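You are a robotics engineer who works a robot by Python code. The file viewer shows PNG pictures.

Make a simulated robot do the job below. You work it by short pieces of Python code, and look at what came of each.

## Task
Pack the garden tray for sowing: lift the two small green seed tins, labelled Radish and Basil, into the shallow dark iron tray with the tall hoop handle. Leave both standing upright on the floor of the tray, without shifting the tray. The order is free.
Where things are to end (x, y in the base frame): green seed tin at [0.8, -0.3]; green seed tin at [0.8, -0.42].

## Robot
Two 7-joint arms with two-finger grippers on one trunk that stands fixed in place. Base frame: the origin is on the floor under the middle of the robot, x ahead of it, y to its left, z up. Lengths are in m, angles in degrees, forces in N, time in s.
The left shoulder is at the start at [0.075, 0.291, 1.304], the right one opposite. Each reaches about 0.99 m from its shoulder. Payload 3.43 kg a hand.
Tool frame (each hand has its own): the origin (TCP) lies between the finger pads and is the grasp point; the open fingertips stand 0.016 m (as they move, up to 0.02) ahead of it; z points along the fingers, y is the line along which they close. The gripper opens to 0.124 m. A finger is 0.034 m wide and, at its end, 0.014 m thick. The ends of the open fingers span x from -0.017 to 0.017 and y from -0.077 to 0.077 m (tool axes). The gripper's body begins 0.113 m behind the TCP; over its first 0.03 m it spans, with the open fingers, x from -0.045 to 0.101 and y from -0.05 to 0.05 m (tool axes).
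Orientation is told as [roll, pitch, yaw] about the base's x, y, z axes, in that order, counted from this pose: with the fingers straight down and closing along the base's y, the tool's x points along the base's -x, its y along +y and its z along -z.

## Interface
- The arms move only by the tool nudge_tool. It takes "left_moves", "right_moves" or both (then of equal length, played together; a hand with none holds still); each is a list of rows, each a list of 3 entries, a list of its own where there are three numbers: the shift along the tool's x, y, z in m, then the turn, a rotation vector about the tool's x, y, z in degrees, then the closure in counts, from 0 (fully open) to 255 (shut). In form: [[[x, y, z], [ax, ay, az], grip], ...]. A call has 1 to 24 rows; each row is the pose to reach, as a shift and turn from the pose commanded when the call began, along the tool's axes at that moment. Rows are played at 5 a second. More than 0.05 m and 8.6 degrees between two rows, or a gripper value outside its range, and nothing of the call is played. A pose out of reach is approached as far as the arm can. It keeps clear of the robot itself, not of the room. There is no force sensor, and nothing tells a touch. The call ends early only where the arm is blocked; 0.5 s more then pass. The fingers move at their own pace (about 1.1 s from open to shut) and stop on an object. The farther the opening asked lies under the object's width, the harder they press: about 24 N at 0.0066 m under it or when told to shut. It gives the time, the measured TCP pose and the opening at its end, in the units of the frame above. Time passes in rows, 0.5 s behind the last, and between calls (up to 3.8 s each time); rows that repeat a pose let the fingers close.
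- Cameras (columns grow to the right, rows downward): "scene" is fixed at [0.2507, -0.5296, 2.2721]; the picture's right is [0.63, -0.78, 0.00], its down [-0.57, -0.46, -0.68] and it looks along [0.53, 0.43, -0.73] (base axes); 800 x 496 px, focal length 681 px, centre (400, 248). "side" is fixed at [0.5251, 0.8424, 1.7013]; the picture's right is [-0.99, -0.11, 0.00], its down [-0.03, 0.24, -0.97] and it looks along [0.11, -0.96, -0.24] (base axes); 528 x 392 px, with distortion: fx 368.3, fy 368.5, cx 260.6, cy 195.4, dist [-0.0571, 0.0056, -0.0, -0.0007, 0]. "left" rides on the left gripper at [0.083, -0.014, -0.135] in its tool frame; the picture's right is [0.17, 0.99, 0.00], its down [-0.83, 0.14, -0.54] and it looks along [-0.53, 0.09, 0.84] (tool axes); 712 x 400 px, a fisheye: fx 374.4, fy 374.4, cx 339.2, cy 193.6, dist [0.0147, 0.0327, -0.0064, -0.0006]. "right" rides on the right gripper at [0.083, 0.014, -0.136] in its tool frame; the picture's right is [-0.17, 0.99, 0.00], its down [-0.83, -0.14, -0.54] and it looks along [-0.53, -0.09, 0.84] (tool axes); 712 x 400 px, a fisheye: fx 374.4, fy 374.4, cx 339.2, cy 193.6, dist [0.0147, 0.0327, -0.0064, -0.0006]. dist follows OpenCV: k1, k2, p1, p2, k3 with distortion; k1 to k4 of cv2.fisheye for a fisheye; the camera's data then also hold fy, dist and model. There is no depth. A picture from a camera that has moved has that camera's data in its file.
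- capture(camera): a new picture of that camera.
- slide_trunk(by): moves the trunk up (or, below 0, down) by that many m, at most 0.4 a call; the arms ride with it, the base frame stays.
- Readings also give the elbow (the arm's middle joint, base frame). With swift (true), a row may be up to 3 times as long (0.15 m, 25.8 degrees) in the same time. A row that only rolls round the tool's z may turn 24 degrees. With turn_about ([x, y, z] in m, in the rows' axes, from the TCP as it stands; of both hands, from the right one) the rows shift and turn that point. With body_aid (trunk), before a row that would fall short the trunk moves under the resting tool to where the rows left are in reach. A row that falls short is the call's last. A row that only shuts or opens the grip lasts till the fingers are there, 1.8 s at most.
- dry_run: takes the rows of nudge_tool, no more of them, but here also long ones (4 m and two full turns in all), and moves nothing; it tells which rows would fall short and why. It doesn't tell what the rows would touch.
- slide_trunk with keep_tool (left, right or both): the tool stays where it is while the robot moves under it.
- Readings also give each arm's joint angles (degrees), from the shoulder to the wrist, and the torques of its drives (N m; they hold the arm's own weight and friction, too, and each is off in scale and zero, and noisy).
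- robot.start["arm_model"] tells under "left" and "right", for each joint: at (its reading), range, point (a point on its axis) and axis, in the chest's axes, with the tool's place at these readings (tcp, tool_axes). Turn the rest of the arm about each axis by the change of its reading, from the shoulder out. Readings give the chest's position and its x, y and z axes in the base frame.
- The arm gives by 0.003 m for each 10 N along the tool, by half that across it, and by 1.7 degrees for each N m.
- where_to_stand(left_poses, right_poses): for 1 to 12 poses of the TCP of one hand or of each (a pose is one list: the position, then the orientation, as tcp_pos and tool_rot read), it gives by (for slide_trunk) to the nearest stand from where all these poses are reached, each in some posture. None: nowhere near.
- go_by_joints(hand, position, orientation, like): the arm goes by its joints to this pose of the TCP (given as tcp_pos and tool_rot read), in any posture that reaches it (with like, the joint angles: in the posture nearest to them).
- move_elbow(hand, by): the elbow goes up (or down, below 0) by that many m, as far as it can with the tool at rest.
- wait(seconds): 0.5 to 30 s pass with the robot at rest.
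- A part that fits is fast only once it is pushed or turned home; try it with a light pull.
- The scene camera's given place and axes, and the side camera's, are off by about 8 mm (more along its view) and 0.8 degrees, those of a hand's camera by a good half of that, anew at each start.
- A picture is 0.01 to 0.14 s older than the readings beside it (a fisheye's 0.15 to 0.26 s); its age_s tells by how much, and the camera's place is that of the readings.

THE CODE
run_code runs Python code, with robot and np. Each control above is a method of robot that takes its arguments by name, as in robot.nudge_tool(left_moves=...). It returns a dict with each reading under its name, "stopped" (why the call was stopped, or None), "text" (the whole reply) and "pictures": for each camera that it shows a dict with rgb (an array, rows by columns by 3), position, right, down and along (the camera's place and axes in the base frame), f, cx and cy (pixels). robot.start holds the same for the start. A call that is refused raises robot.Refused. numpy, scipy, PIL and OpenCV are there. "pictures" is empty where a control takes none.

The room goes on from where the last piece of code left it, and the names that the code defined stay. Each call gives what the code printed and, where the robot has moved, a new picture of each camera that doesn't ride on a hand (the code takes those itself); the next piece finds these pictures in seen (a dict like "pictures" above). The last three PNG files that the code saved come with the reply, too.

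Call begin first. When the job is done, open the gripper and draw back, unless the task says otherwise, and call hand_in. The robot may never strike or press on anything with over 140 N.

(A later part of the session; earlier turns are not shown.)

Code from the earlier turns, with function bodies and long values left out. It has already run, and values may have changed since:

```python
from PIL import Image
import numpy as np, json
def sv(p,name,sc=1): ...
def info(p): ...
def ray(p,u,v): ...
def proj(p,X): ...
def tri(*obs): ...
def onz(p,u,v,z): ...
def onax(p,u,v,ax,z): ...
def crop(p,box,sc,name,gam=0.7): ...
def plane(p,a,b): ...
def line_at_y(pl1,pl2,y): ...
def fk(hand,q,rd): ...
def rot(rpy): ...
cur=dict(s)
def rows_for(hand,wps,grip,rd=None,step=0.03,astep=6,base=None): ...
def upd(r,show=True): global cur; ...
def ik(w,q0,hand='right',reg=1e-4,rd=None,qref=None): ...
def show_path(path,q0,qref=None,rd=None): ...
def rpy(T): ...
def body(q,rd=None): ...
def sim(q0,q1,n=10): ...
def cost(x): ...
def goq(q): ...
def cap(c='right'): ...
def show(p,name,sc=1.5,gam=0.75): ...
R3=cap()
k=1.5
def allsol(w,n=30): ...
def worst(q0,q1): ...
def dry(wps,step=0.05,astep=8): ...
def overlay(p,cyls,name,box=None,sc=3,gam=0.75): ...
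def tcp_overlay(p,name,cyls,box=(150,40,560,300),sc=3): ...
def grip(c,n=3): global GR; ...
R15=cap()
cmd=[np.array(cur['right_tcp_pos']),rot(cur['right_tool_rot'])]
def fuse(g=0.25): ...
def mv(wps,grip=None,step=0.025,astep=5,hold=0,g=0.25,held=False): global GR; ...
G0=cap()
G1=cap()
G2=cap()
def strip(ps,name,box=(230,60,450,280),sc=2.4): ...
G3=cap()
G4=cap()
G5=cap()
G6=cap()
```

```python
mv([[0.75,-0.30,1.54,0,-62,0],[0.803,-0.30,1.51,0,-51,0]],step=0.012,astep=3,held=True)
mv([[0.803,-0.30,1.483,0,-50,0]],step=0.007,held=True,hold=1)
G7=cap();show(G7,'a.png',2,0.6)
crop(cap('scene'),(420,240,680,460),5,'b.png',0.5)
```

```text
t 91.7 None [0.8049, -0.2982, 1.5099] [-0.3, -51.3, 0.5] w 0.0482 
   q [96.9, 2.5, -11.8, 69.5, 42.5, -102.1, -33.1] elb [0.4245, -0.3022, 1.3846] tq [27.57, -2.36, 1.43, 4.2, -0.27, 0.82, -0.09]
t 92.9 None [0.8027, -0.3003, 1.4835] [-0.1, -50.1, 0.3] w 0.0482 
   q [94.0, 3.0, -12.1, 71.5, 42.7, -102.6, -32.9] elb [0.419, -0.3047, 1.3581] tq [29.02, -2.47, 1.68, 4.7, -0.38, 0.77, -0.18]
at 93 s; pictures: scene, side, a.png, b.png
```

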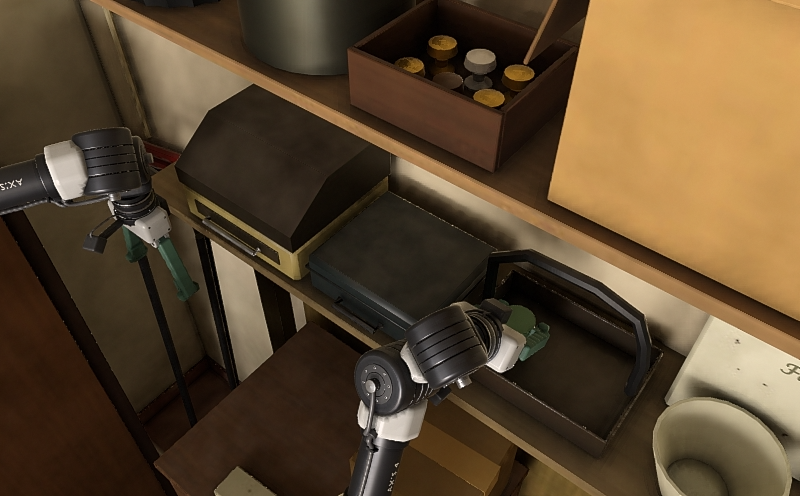

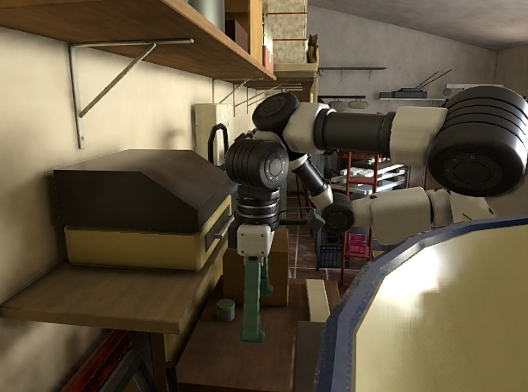

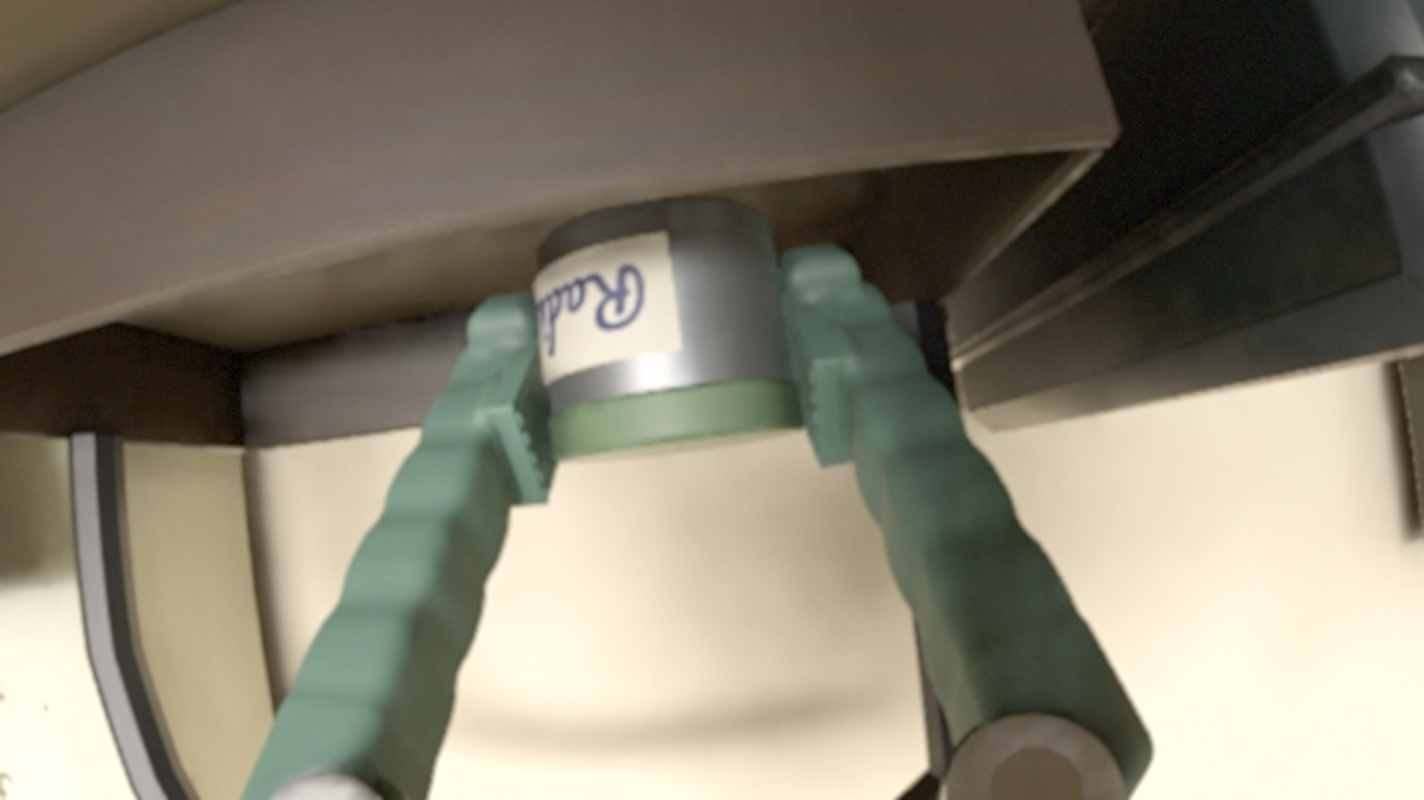

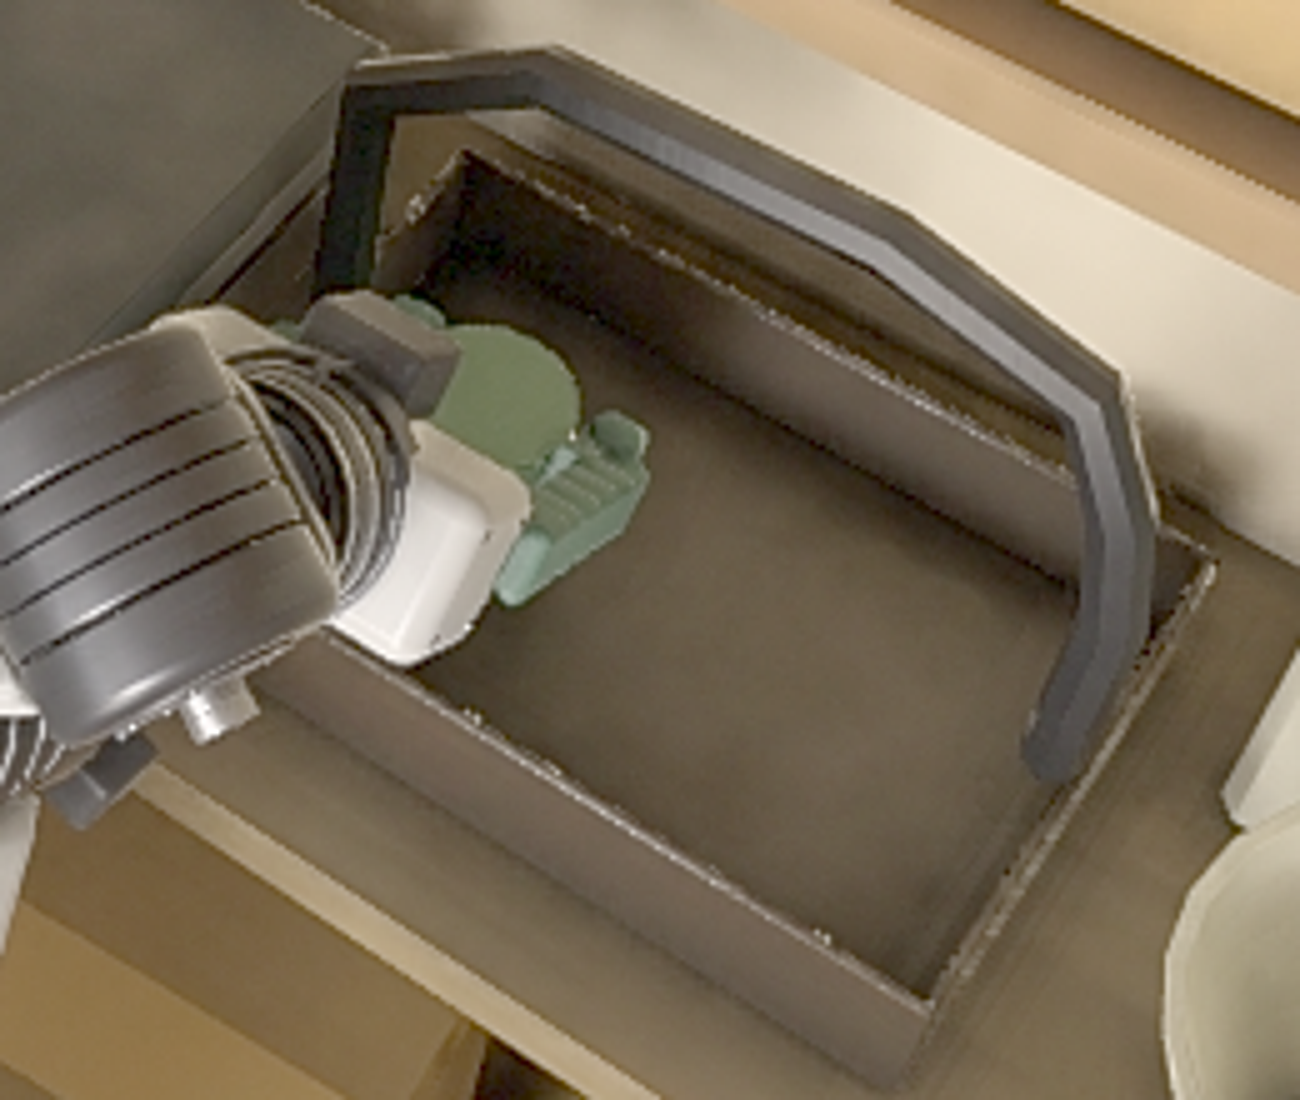

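```python
print('floor BR',onax(G7,121,176.5,0,0.8964),'rim BR',onax(G7,122.5,224,0,0.8964),'rim FL',tri((G7,559,72),(R3,862/k,402/k),(R15,780/1.8,12/1.8)))
tq0=None
for z in (1.474,1.469,1.467,1.465,1.463,1.4615,1.460,1.4585):
    mv([[0.803,-0.30,z,0,-50,0]],step=0.004,held=True,hold=1,g=0.1)
    tq=np.array(cur['right_joint torques'])
    if z==1.469: tq0=tq
    if tq0 is not None and tq0[0]-tq[0]>2.8: print('touch at',z);break
G8=cap();strip([G0,G7,G8],'a.png')
```

```text
floor BR [ 0.8964 -0.4848  1.433 ] rim BR [ 0.8964 -0.4851  1.4721] rim FL (array([ 0.7189, -0.2395,  1.4743]), [0.0012, 0.0011, 0.0012])
t 93.8 None [0.8021, -0.2993, 1.4738] [-0.1, -50.1, 0.3] w 0.0482 
   q [92.7, 3.0, -12.0, 72.4, 42.8, -102.2, -32.9] elb [0.4213, -0.3008, 1.3516] tq [28.91, -2.5, 1.46, 5.22, -0.28, 0.84, -0.03]
t 94.5 None [0.8033, -0.299, 1.4678] [-0.1, -50.1, 0.3] w 0.0482 
   q [92.1, 3.0, -12.1, 73.0, 42.9, -102.1, -32.9] elb [0.4171, -0.3038, 1.3467] tq [28.01, -2.39, 1.66, 5.15, -0.35, 0.75, -0.06]
t 95.0 None [0.8041, -0.2988, 1.4656] [-0.1, -50.1, 0.3] w 0.0482 
   q [91.8, 3.0, -12.1, 73.2, 42.9, -102.0, -32.9] elb [0.4172, -0.3051, 1.3477] tq [28.11, -2.38, 1.06, 5.12, -0.24, 0.77, -0.1]
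t 95.9 None [0.803, -0.2999, 1.4658] [0.0, -49.9, -0.3] w 0.0482 
   q [91.6, 3.3, -12.6, 73.5, 43.1, -102.1, -32.3] elb [0.4166, -0.3068, 1.3471] tq [28.0, -1.39, 1.95, 3.84, -0.26, 0.76, -0.18]
t 96.3 None [0.8028, -0.3001, 1.4658] [0.0, -50.1, -0.4] w 0.0482 
   q [91.5, 3.3, -12.6, 73.6, 43.2, -102.0, -32.4] elb [0.4166, -0.3068, 1.3471] tq [24.93, -1.87, 1.22, 3.23, -0.41, -0.05, -0.14]
touch at 1.463
at 96 s; pictures: scene, side, a.png
```

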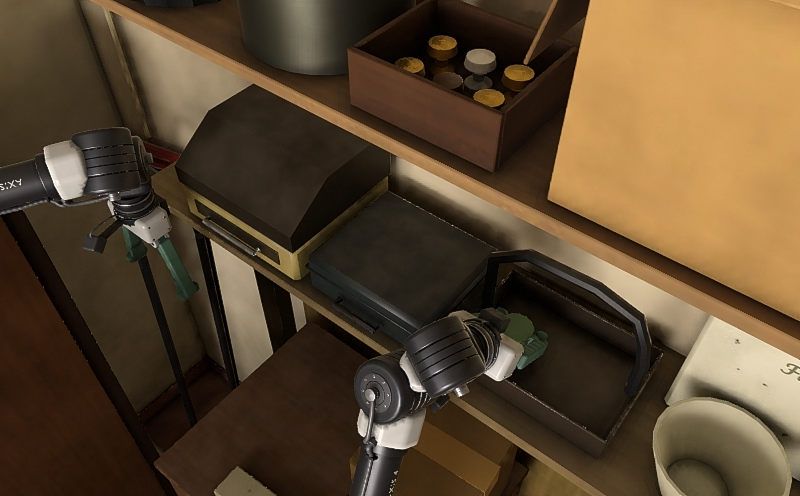

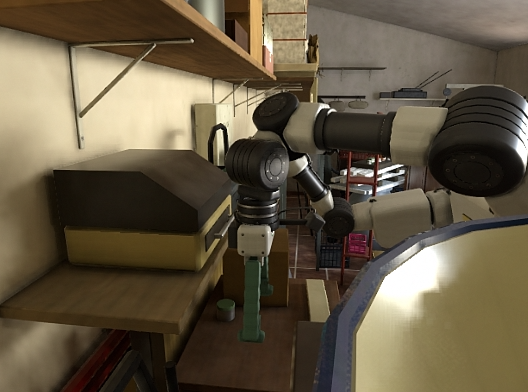

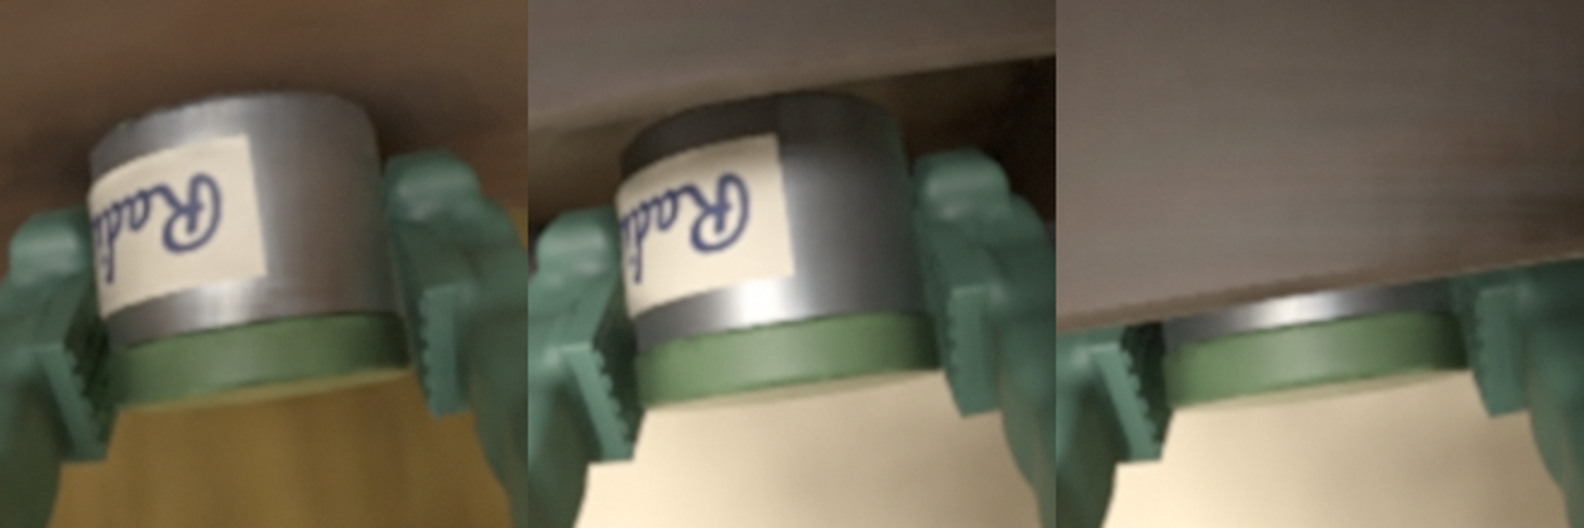

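```python
mv([[0.803,-0.30,1.4645,0,-50,0]],g=0.05)
grip(134,4)
mv([[0.795,-0.30,1.485,0,-50,0],[0.785,-0.30,1.515,0,-53,0]],step=0.006,g=0.2)
G9=cap();show(G9,'a.png',2,0.6)
mv([[0.745,-0.30,1.545,0,-63,0],[0.67,-0.30,1.55,0,-76,0]],step=0.02)
crop(cap('scene'),(420,240,680,460),5,'b.png',0.5)
```

```text
t 96.8 None [0.8028, -0.3, 1.4658] [0.0, -49.9, -0.4] w 0.0482 
   q [91.6, 3.3, -12.6, 73.5, 43.1, -102.0, -32.3] elb [0.4166, -0.3068, 1.3471] tq [26.65, -3.42, 1.25, 3.74, -0.34, 0.31, -0.06]
grip 0.0586 [0.8026, -0.2995, 1.4649] [0.0, -50.0, 0.2] None
t 100.5 None [0.7834, -0.3, 1.5152] [-0.2, -53.0, 0.3] w 0.0586 
   q [94.8, 4.6, -13.7, 76.3, 42.2, -105.3, -31.0] elb [0.4176, -0.3135, 1.3691] tq [26.94, -2.14, 1.93, 3.31, -0.41, 0.54, -0.03]
t 102.5 None [0.6708, -0.3, 1.5486] [-0.6, -75.7, 0.4] w 0.0586 
   q [83.1, 17.3, -23.4, 114.5, 51.1, -105.8, -23.9] elb [0.393, -0.3912, 1.2942] tq [23.4, -0.42, 4.13, 0.59, -0.32, 0.93, -0.13]
at 103 s; pictures: scene, side, a.png, b.png
```

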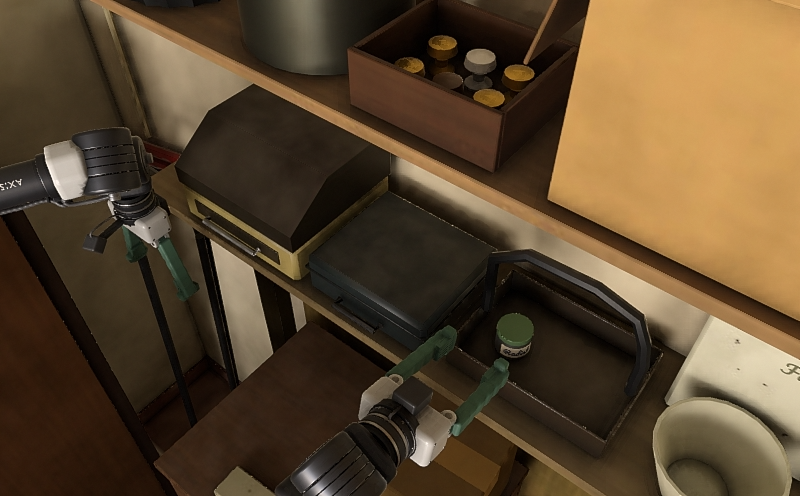

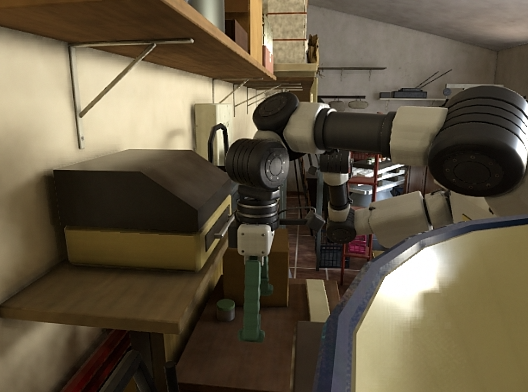

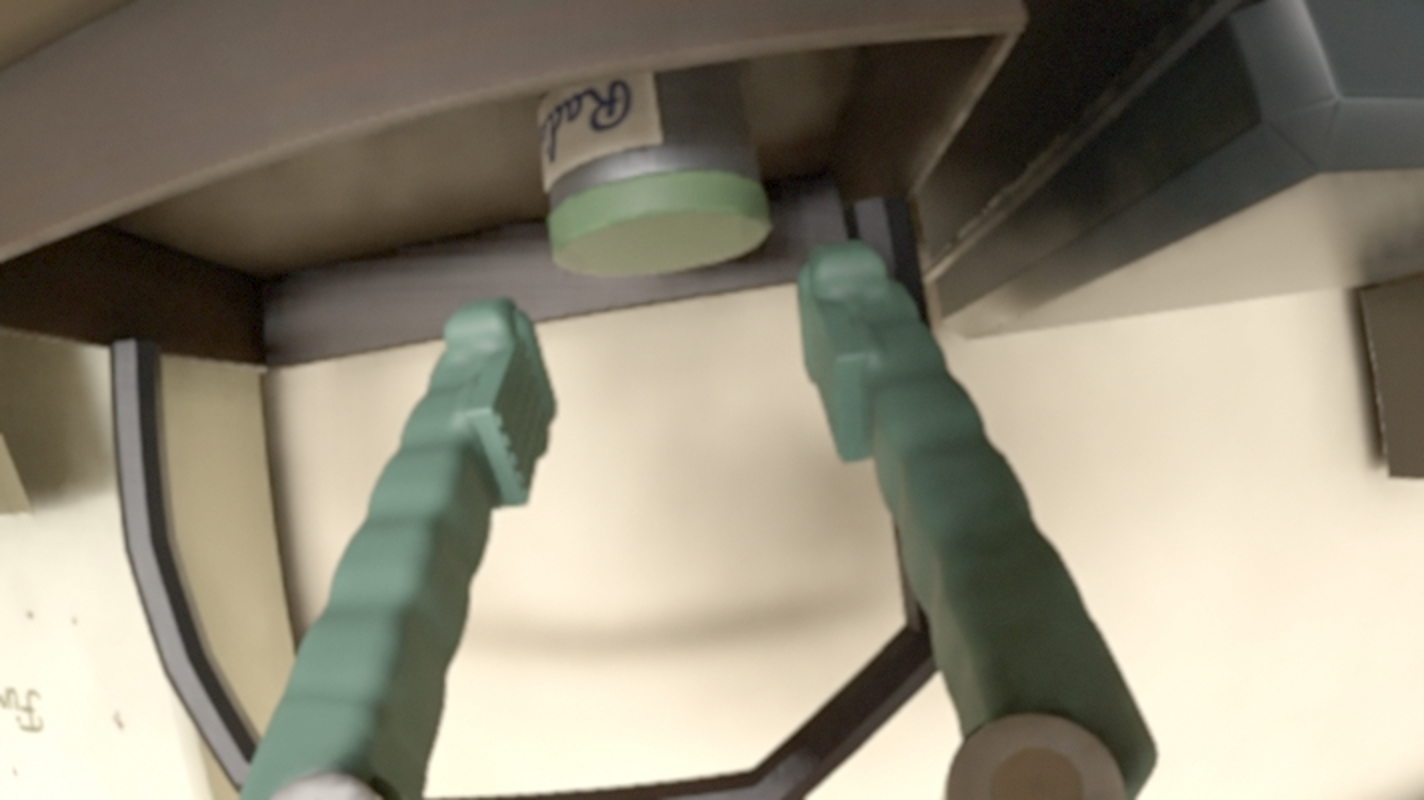

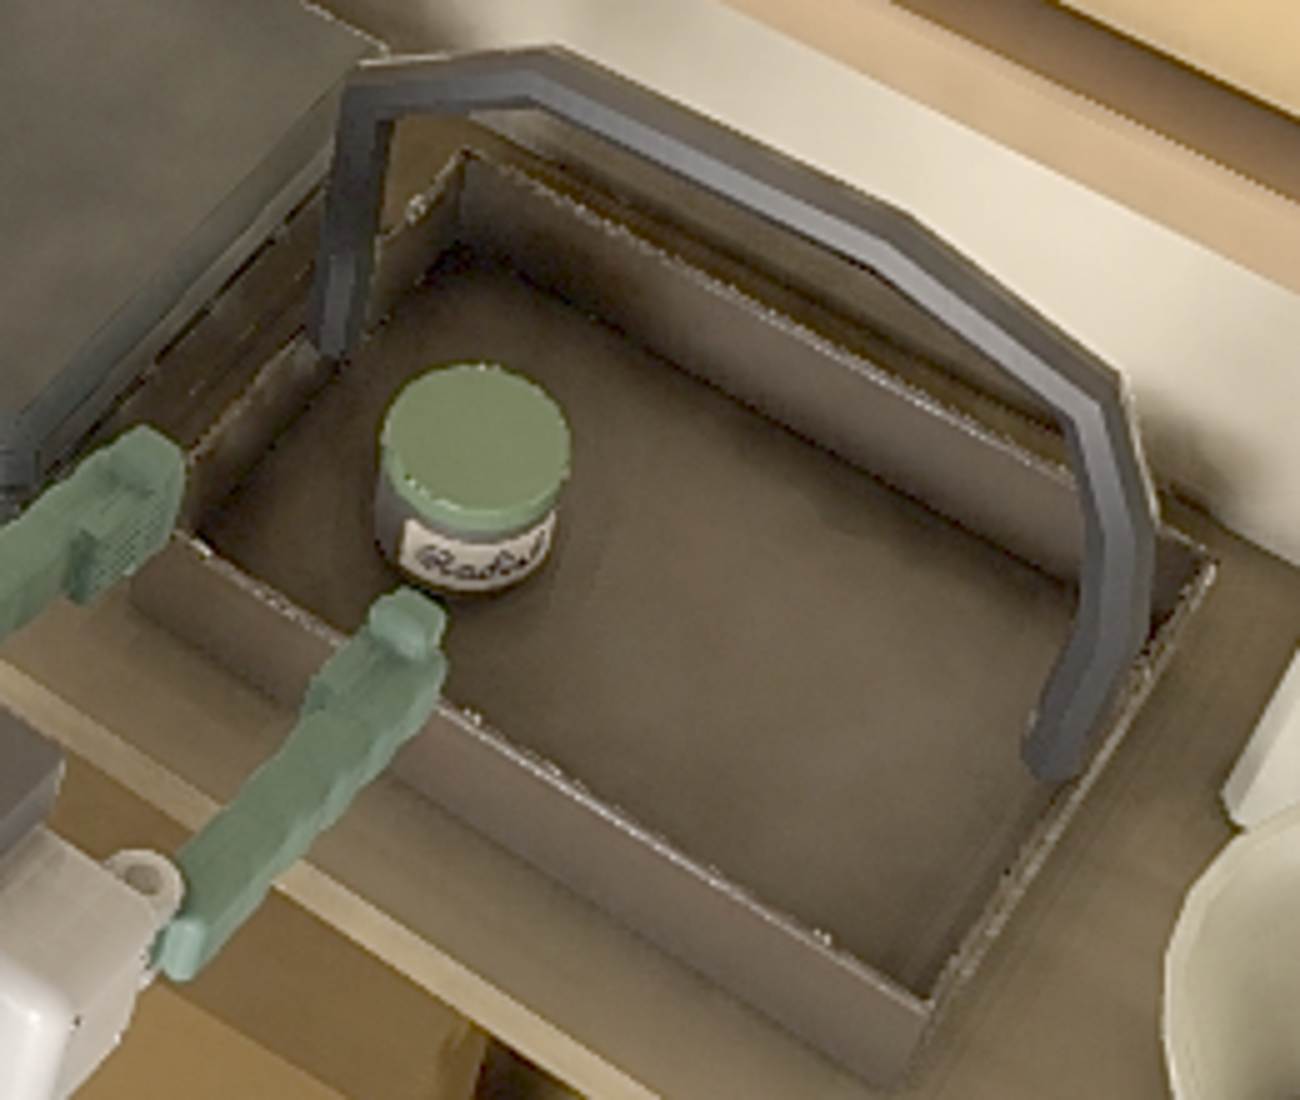

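```python
print('radish',onz(G9,660/2,241/2,1.479))
mv([[0.615,-0.30,1.50,0,-79,0],[0.605,-0.30,1.425,0,-75,0],[0.60,-0.08,1.39,0,-69,0]],grip=108,step=0.025)
mv([[0.60,-0.03,1.30,0,-61,0],[0.61,-0.03,1.22,0,-52,0],[0.665,-0.06,1.18,0,-50,-17]])
R20=cap();cy=[(0.735,-0.1,1.136,0.026),(0.735,-0.1,1.092,0.025)]
tcp_overlay(R20,'a.png',cy,(0,0,712,400),2)
print(fk('right',cur['right_joint angles'],cur)[2].round(3))
show_path([[0.708,-0.09,1.15,0,-50,-17],[0.739,-0.1,1.121,0,-50,-17]],cur['right_joint angles'])
```

```text
radish [ 0.8027 -0.3019  1.479 ]
t 106.3 None [0.5985, -0.0789, 1.3907] [-0.1, -69.0, 0.3] w 0.0706 
   q [85.7, 17.0, -63.6, 124.2, 25.0, -111.3, 40.9] elb [0.3961, -0.3784, 1.2909] tq [20.69, -3.06, 8.16, 0.75, 0.74, 0.78, -0.08]
t 109.4 None [0.6652, -0.0605, 1.1812] [0.0, -50.0, -17.0] w 0.0706 
   q [74.7, 8.0, -69.5, 96.4, 28.8, -107.0, 50.3] elb [0.3756, -0.3137, 1.2215] tq [22.24, -4.79, 8.89, 3.76, 0.73, 0.49, -0.19]
[[ 0.036 -0.216  1.406]
 [ 0.036 -0.291  1.406]
 [ 0.135 -0.307  1.348]
 [ 0.374 -0.315  1.221]
 [ 0.455 -0.058  1.285]
 [ 0.486 -0.005  1.338]
 [ 0.526 -0.018  1.303]]
[0.708, -0.09, 1.15, 0, -50, -17] err 0.0000 [ 70.   9. -64.  90.  28. -98.  46.] elb [ 0.36 -0.32  1.2 ] w [ 0.49 -0.08  1.26]
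[0.739, -0.1, 1.121, 0, -50, -17] err 0.0000 [ 67.   7. -60.  83.  26. -90.  44.] elb [ 0.35 -0.31  1.18] w [ 0.51 -0.09  1.23]
at 109 s; pictures: scene, side, a.png
```

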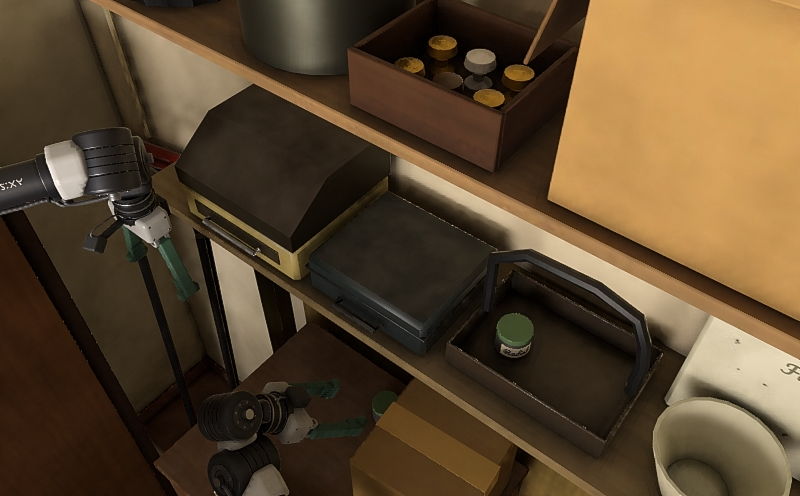

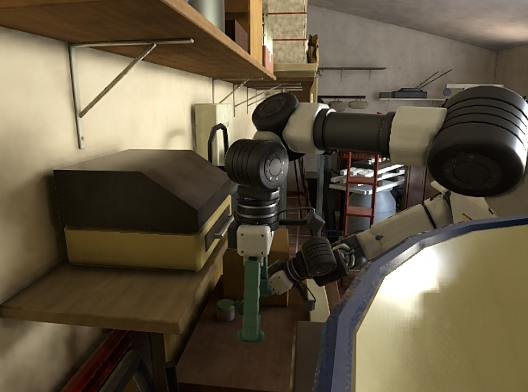

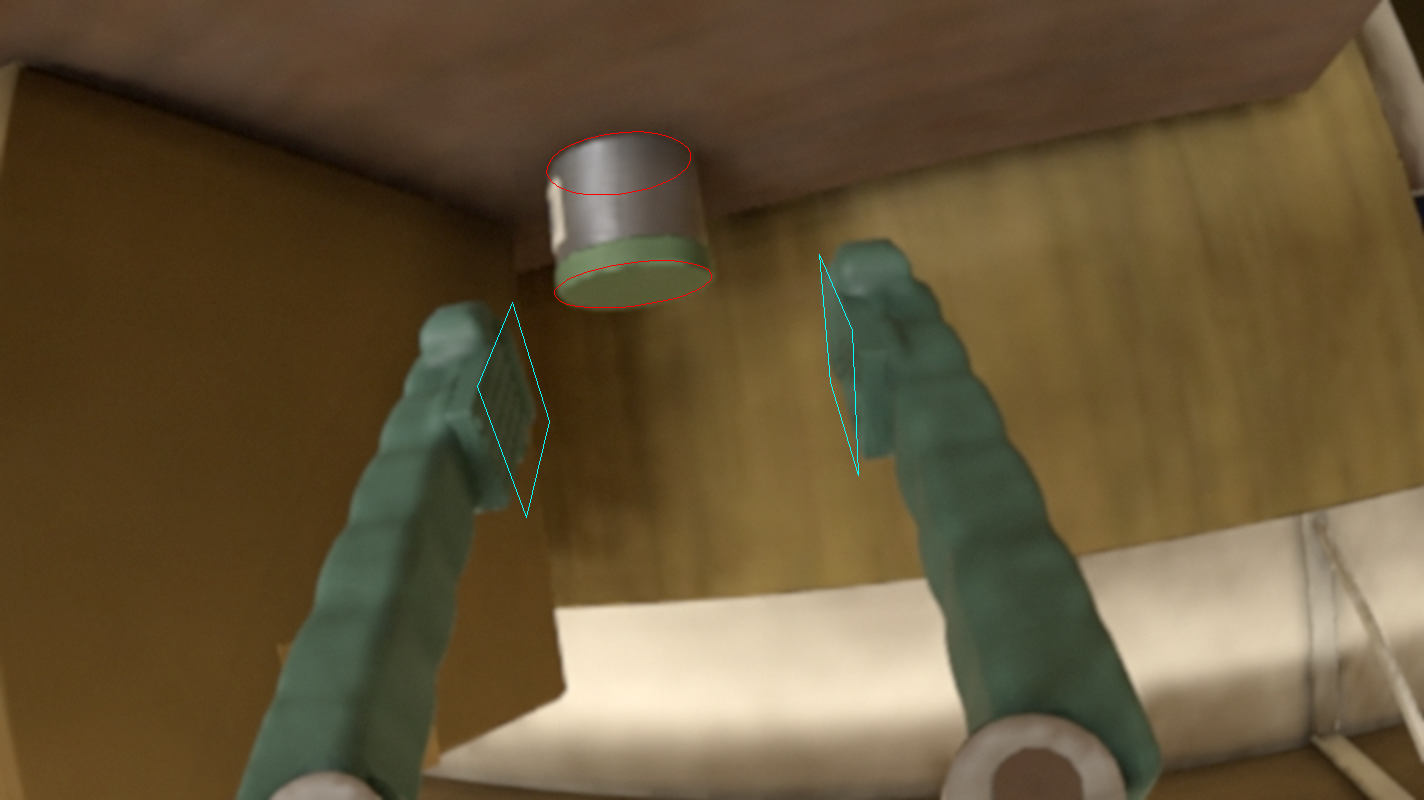

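```python
print('box side',onz(R20,10,31.5,1.092),onz(R20,256,111,1.092),'tin',onz(R20,634/2,286/2,1.136))
mv([[0.71,-0.09,1.15,0,-50,-17]],step=0.012,hold=1,g=0.4)
R21=cap();tcp_overlay(R21,'a.png',cy)
tcp_overlay(cap('scene'),'b.png',cy,(200,340,440,496),5)
```

```text
box side [ 0.5665 -0.1752  1.092 ] [ 0.7526 -0.1573  1.092 ] tin [ 0.736  -0.0998  1.136 ]
t 111.0 None [0.709, -0.0908, 1.1498] [0.1, -50.0, -17.0] w 0.0706 
   q [70.1, 8.6, -63.5, 89.9, 28.3, -97.4, 45.2] elb [0.3611, -0.3185, 1.196] tq [23.17, -5.26, 7.27, 4.14, 0.86, 0.62, -0.02]
at 111 s; pictures: scene, side, a.png, b.png
```

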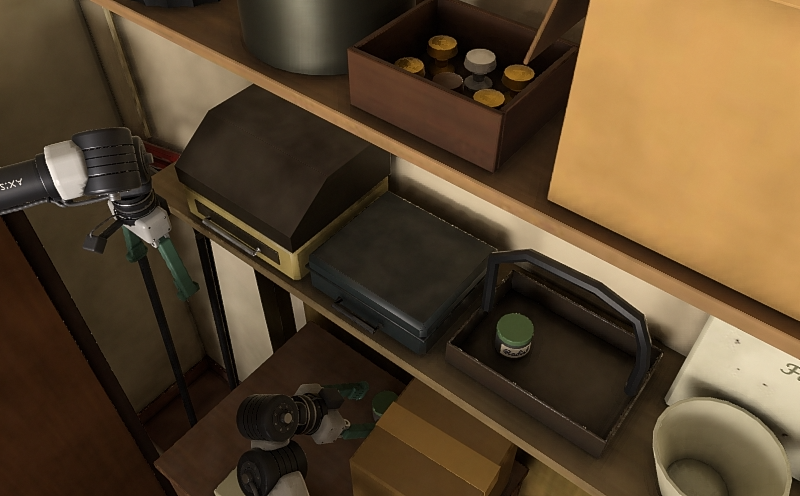

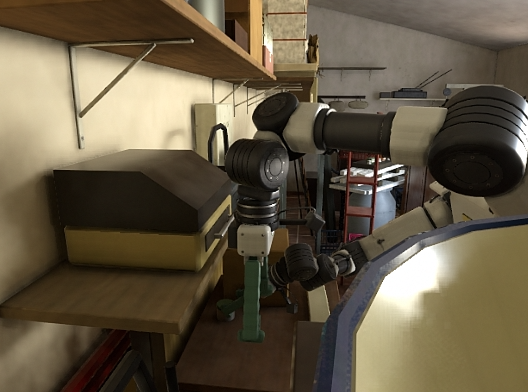

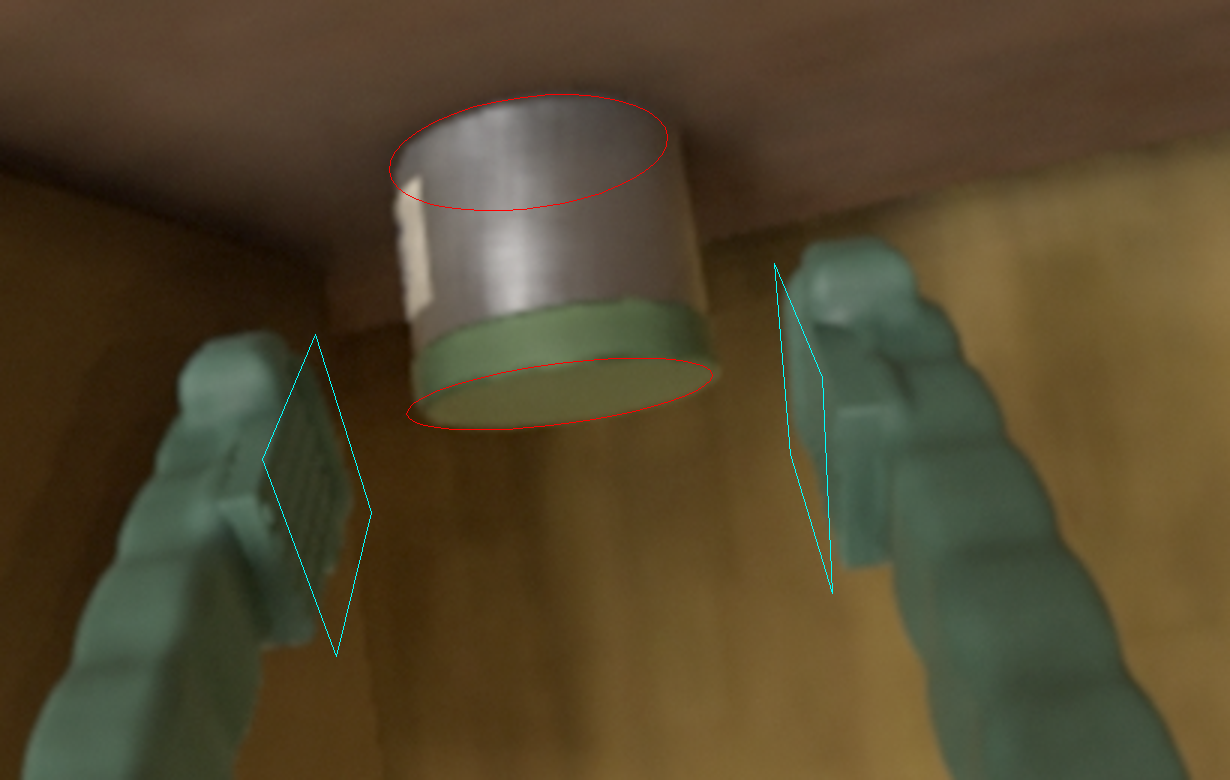

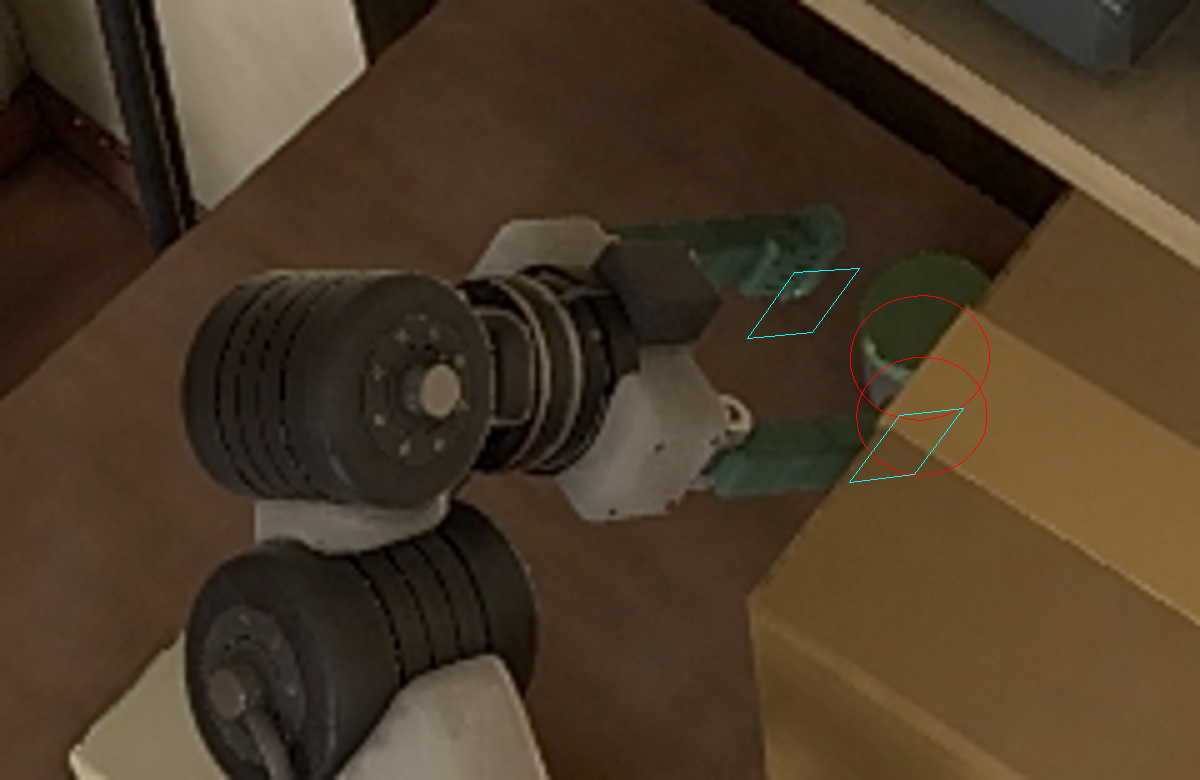

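```python
mv([[0.712,-0.093,1.148,0,-50,-12]],grip=120,astep=3,hold=2,g=0.3)
mv([[0.7395,-0.099,1.121,0,-50,-12]],step=0.006,hold=1,g=0.3)
R22=cap();tcp_overlay(R22,'a.png',cy)
tcp_overlay(cap('left'),'b.png',cy,(0,90,180,250),6)
```

```text
t 112.0 None [0.7133, -0.0928, 1.1491] [0.0, -49.8, -12.0] w 0.066 
   q [66.4, 8.9, -58.1, 92.0, 26.2, -93.6, 39.5] elb [0.3468, -0.3248, 1.179] tq [23.44, -4.32, 6.82, 4.52, 0.84, 0.62, -0.05]
t 113.9 None [0.7391, -0.0978, 1.1208] [0.0, -49.9, -12.0] w 0.066 
   q [64.2, 7.1, -55.0, 85.5, 24.9, -86.9, 37.9] elb [0.3402, -0.3116, 1.1689] tq [23.12, -5.82, 7.15, 5.8, 0.68, 0.73, -0.16]
at 114 s; pictures: scene, side, a.png, b.png
```

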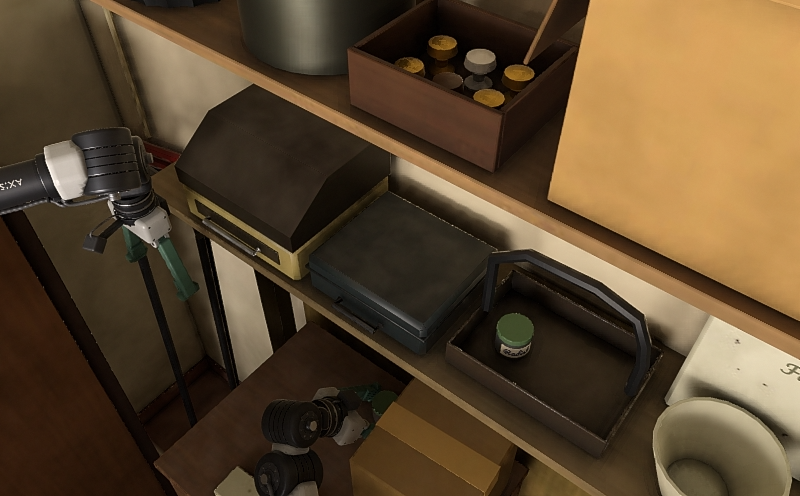

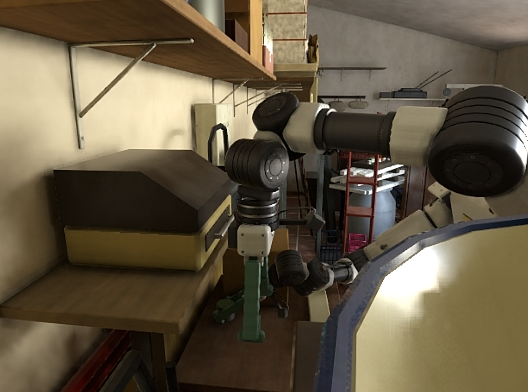

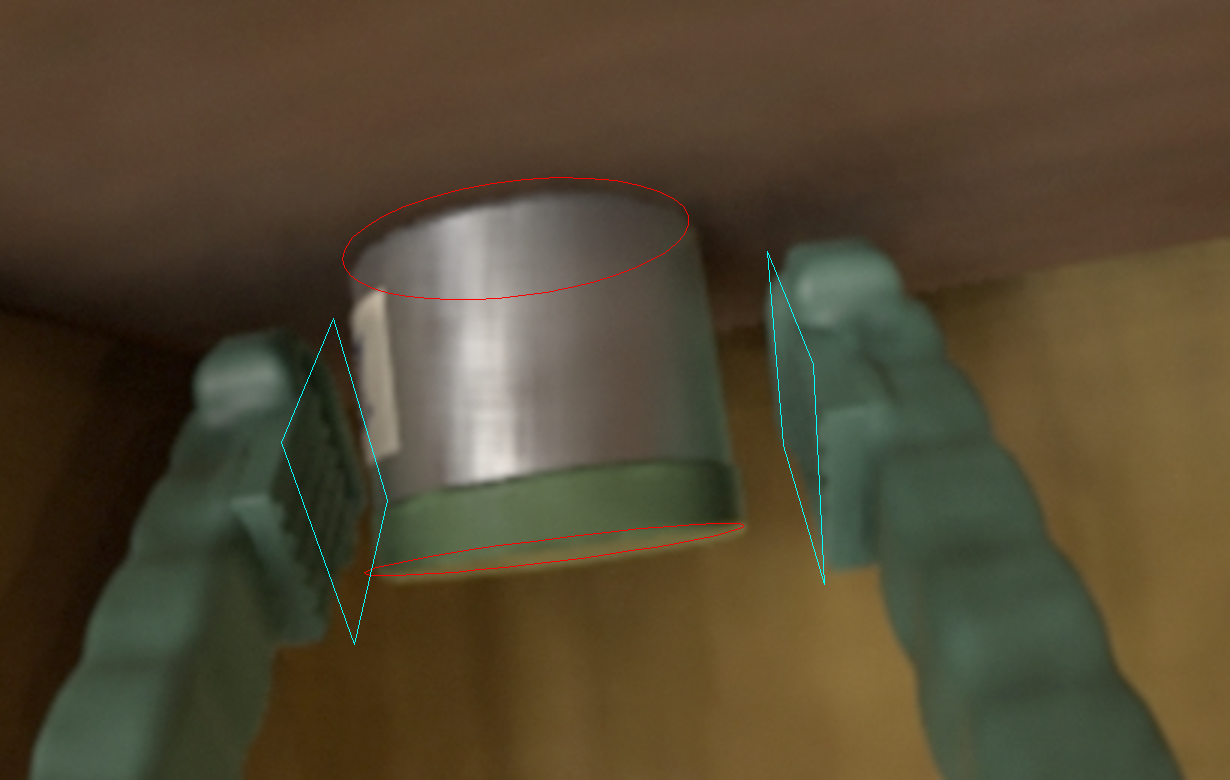

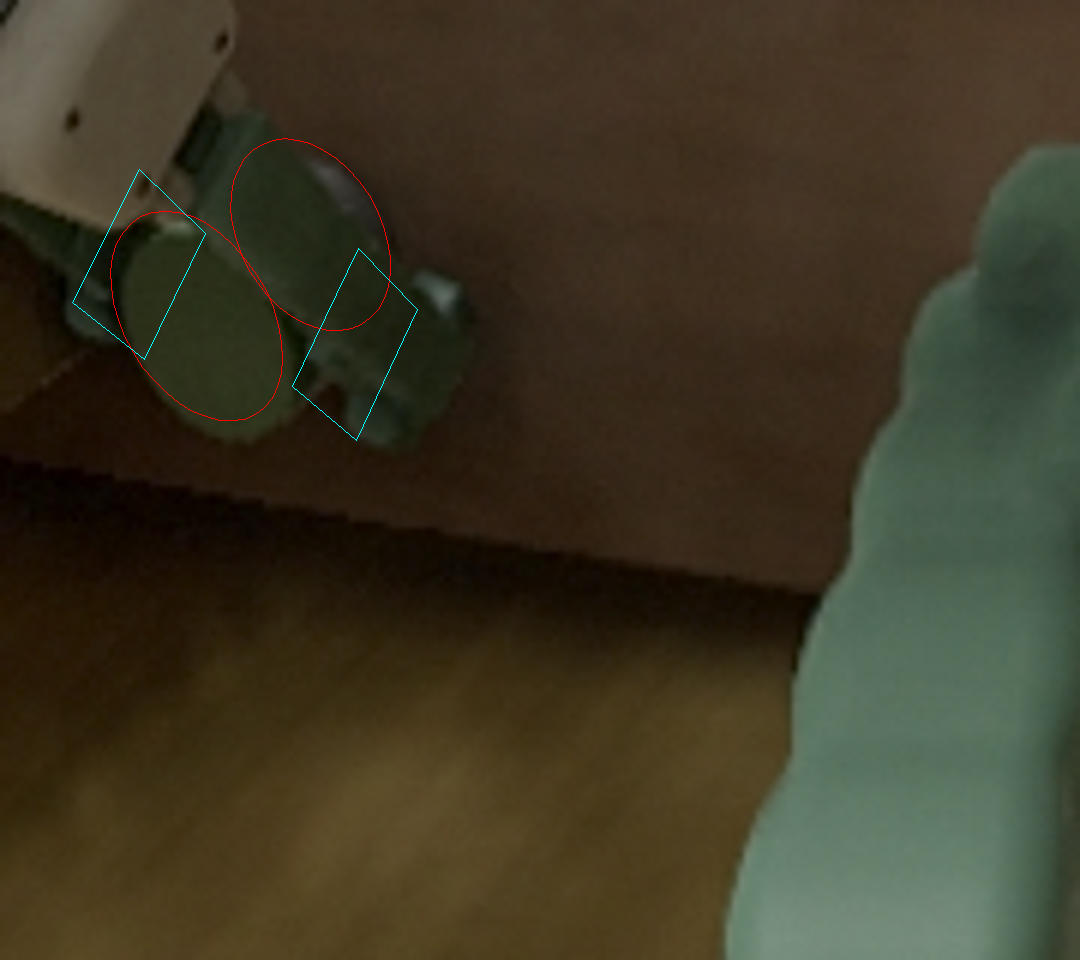

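```python
mv([[0.741,-0.0995,1.122,0,-50,-12]],g=0.2)
grip(255,4);fuse()
H0=cap()
mv([[0.739,-0.097,1.131,0,-50,-12]],step=0.004,held=True)
upd(robot.wait(seconds=4),False);print(cur['right_grip_width'])
mv([[0.70,-0.07,1.135,0,-50,-12]],step=0.012,held=True)
H1=cap()
strip([G0,H0,H1],'a.png')
```

```text
t 114.4 None [0.7406, -0.0986, 1.1223] [0.0, -49.9, -12.0] w 0.066 
   q [64.3, 6.9, -54.7, 85.2, 24.8, -86.8, 37.8] elb [0.3398, -0.31, 1.1691] tq [23.79, -6.68, 6.81, 5.72, 0.63, 0.52, -0.16]
grip 0.0488 [0.7409, -0.099, 1.1224] [0.1, -49.8, -12.1] None
t 117.0 None [0.739, -0.0959, 1.1311] [0.1, -49.8, -12.1] w 0.0488 
   q [65.0, 6.8, -54.6, 85.8, 24.8, -87.9, 37.7] elb [0.3394, -0.3097, 1.1727] tq [24.0, -6.06, 7.43, 5.18, 0.71, 0.59, -0.15]
0.0488
t 122.3 None [0.7006, -0.0714, 1.1354] [0.1, -49.8, -12.1] w 0.0488 
   q [67.1, 8.0, -62.6, 91.4, 27.6, -94.2, 42.5] elb [0.3502, -0.3164, 1.1809] tq [22.78, -5.81, 7.95, 4.9, 0.74, 0.74, -0.14]
at 122 s; pictures: scene, side, a.png
```

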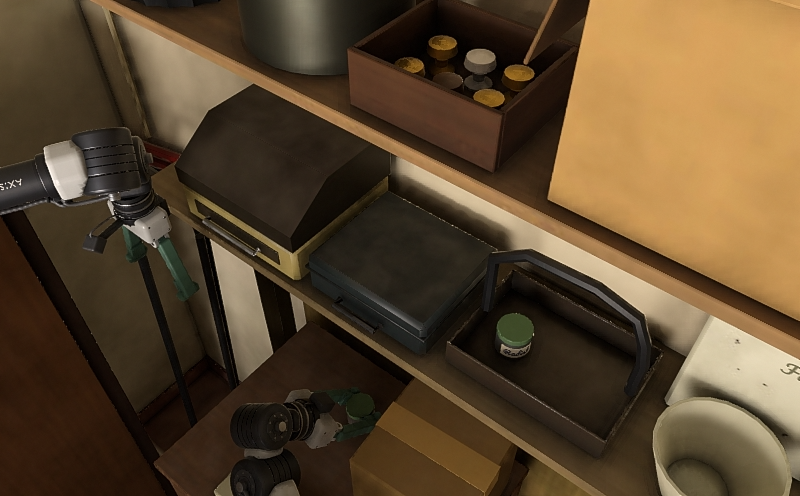

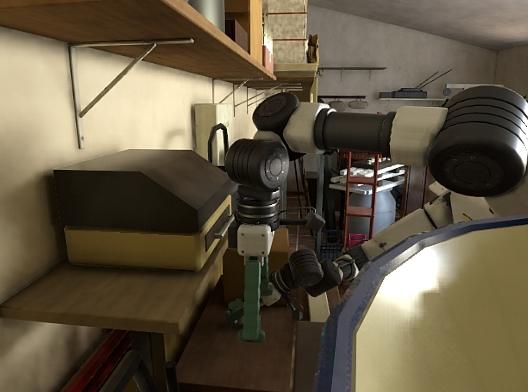

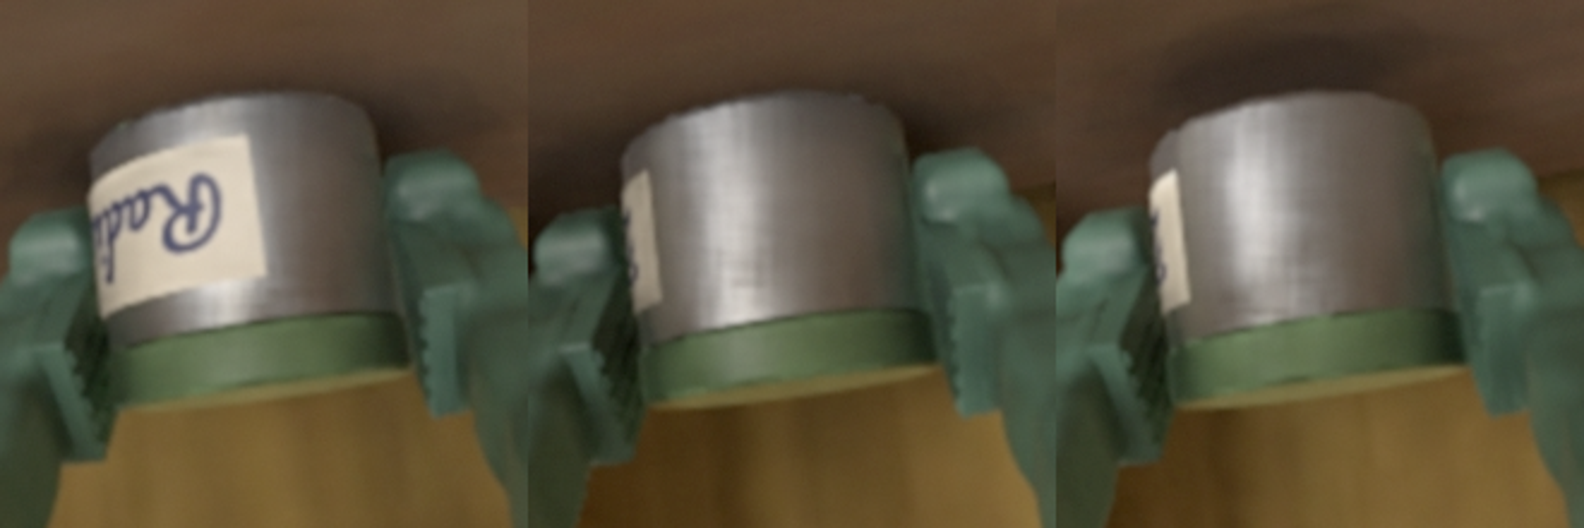

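```python
mv([[0.65,-0.04,1.17,0,-51,-6]],step=0.012,held=True)
mv([[0.615,-0.02,1.23,0,-54,0]],step=0.012,held=True)
H2=cap()
strip([H0,H1,H2],'a.png')
def lidcheck(a,b,box=(270,130,400,240)):
    def g(p):
        x=p['rgb'][box[1]:box[3],box[0]+20:box[2]-25].astype(float);m=(x[...,1]>1.12*x[...,0])&(x[...,1]>1.25*x[...,2])
        return np.nonzero(m)[0].mean()
    return g(b)-g(a)
print('lid shift px',lidcheck(H1,H2))
assert abs(lidcheck(H1,H2))<5
mv([[0.60,-0.03,1.30,0,-61,0],[0.60,-0.08,1.385,0,-69,0]],step=0.014,held=True)
mv([[0.605,-0.32,1.41,0,-74,0]],step=0.015,held=True)
mv([[0.615,-0.37,1.50,0,-79,0],[0.67,-0.40,1.55,0,-76,0]],step=0.014,held=True)
H3=cap();strip([H0,H2,H3],'a.png')
```

```text
t 123.9 None [0.6491, -0.0399, 1.1707] [0.0, -51.1, -6.2] w 0.0488 
   q [69.3, 9.5, -67.0, 102.4, 27.1, -100.7, 44.1] elb [0.3556, -0.3248, 1.1927] tq [21.57, -6.33, 8.97, 3.84, 0.63, 0.56, -0.13]
t 125.8 None [0.6162, -0.0199, 1.2304] [-0.5, -54.1, 0.4] w 0.0488 
   q [73.1, 9.6, -67.5, 111.1, 27.2, -105.7, 41.1] elb [0.3685, -0.3284, 1.2136] tq [21.94, -5.49, 8.47, 3.56, 0.66, 0.79, -0.08]
lid shift px -0.28059323873989683
t 128.9 None [0.5999, -0.0802, 1.3854] [0.4, -69.3, -0.3] w 0.0488 
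   q [85.1, 17.7, -64.3, 124.5, 24.5, -110.3, 42.3] elb [0.3905, -0.3823, 1.2909] tq [22.06, -3.23, 8.76, 0.41, 0.58, 0.8, 0.0]
t 132.8 None [0.6039, -0.3214, 1.4093] [0.0, -74.1, -0.5] w 0.0488 
   q [62.1, 30.2, -28.0, 135.2, 56.2, -102.1, -16.3] elb [0.3057, -0.4731, 1.1931] tq [19.11, 3.07, 5.22, 1.23, -0.19, 1.14, -0.09]
t 136.0 None [0.6693, -0.4013, 1.5501] [0.2, -76.1, -0.5] w 0.0488 
   q [81.8, 18.1, -9.3, 111.2, 62.1, -107.9, -48.3] elb [0.3869, -0.4048, 1.2906] tq [22.37, 0.5, 1.95, 1.47, -0.51, 0.87, -0.13]
at 136 s; pictures: scene, side, a.png
```

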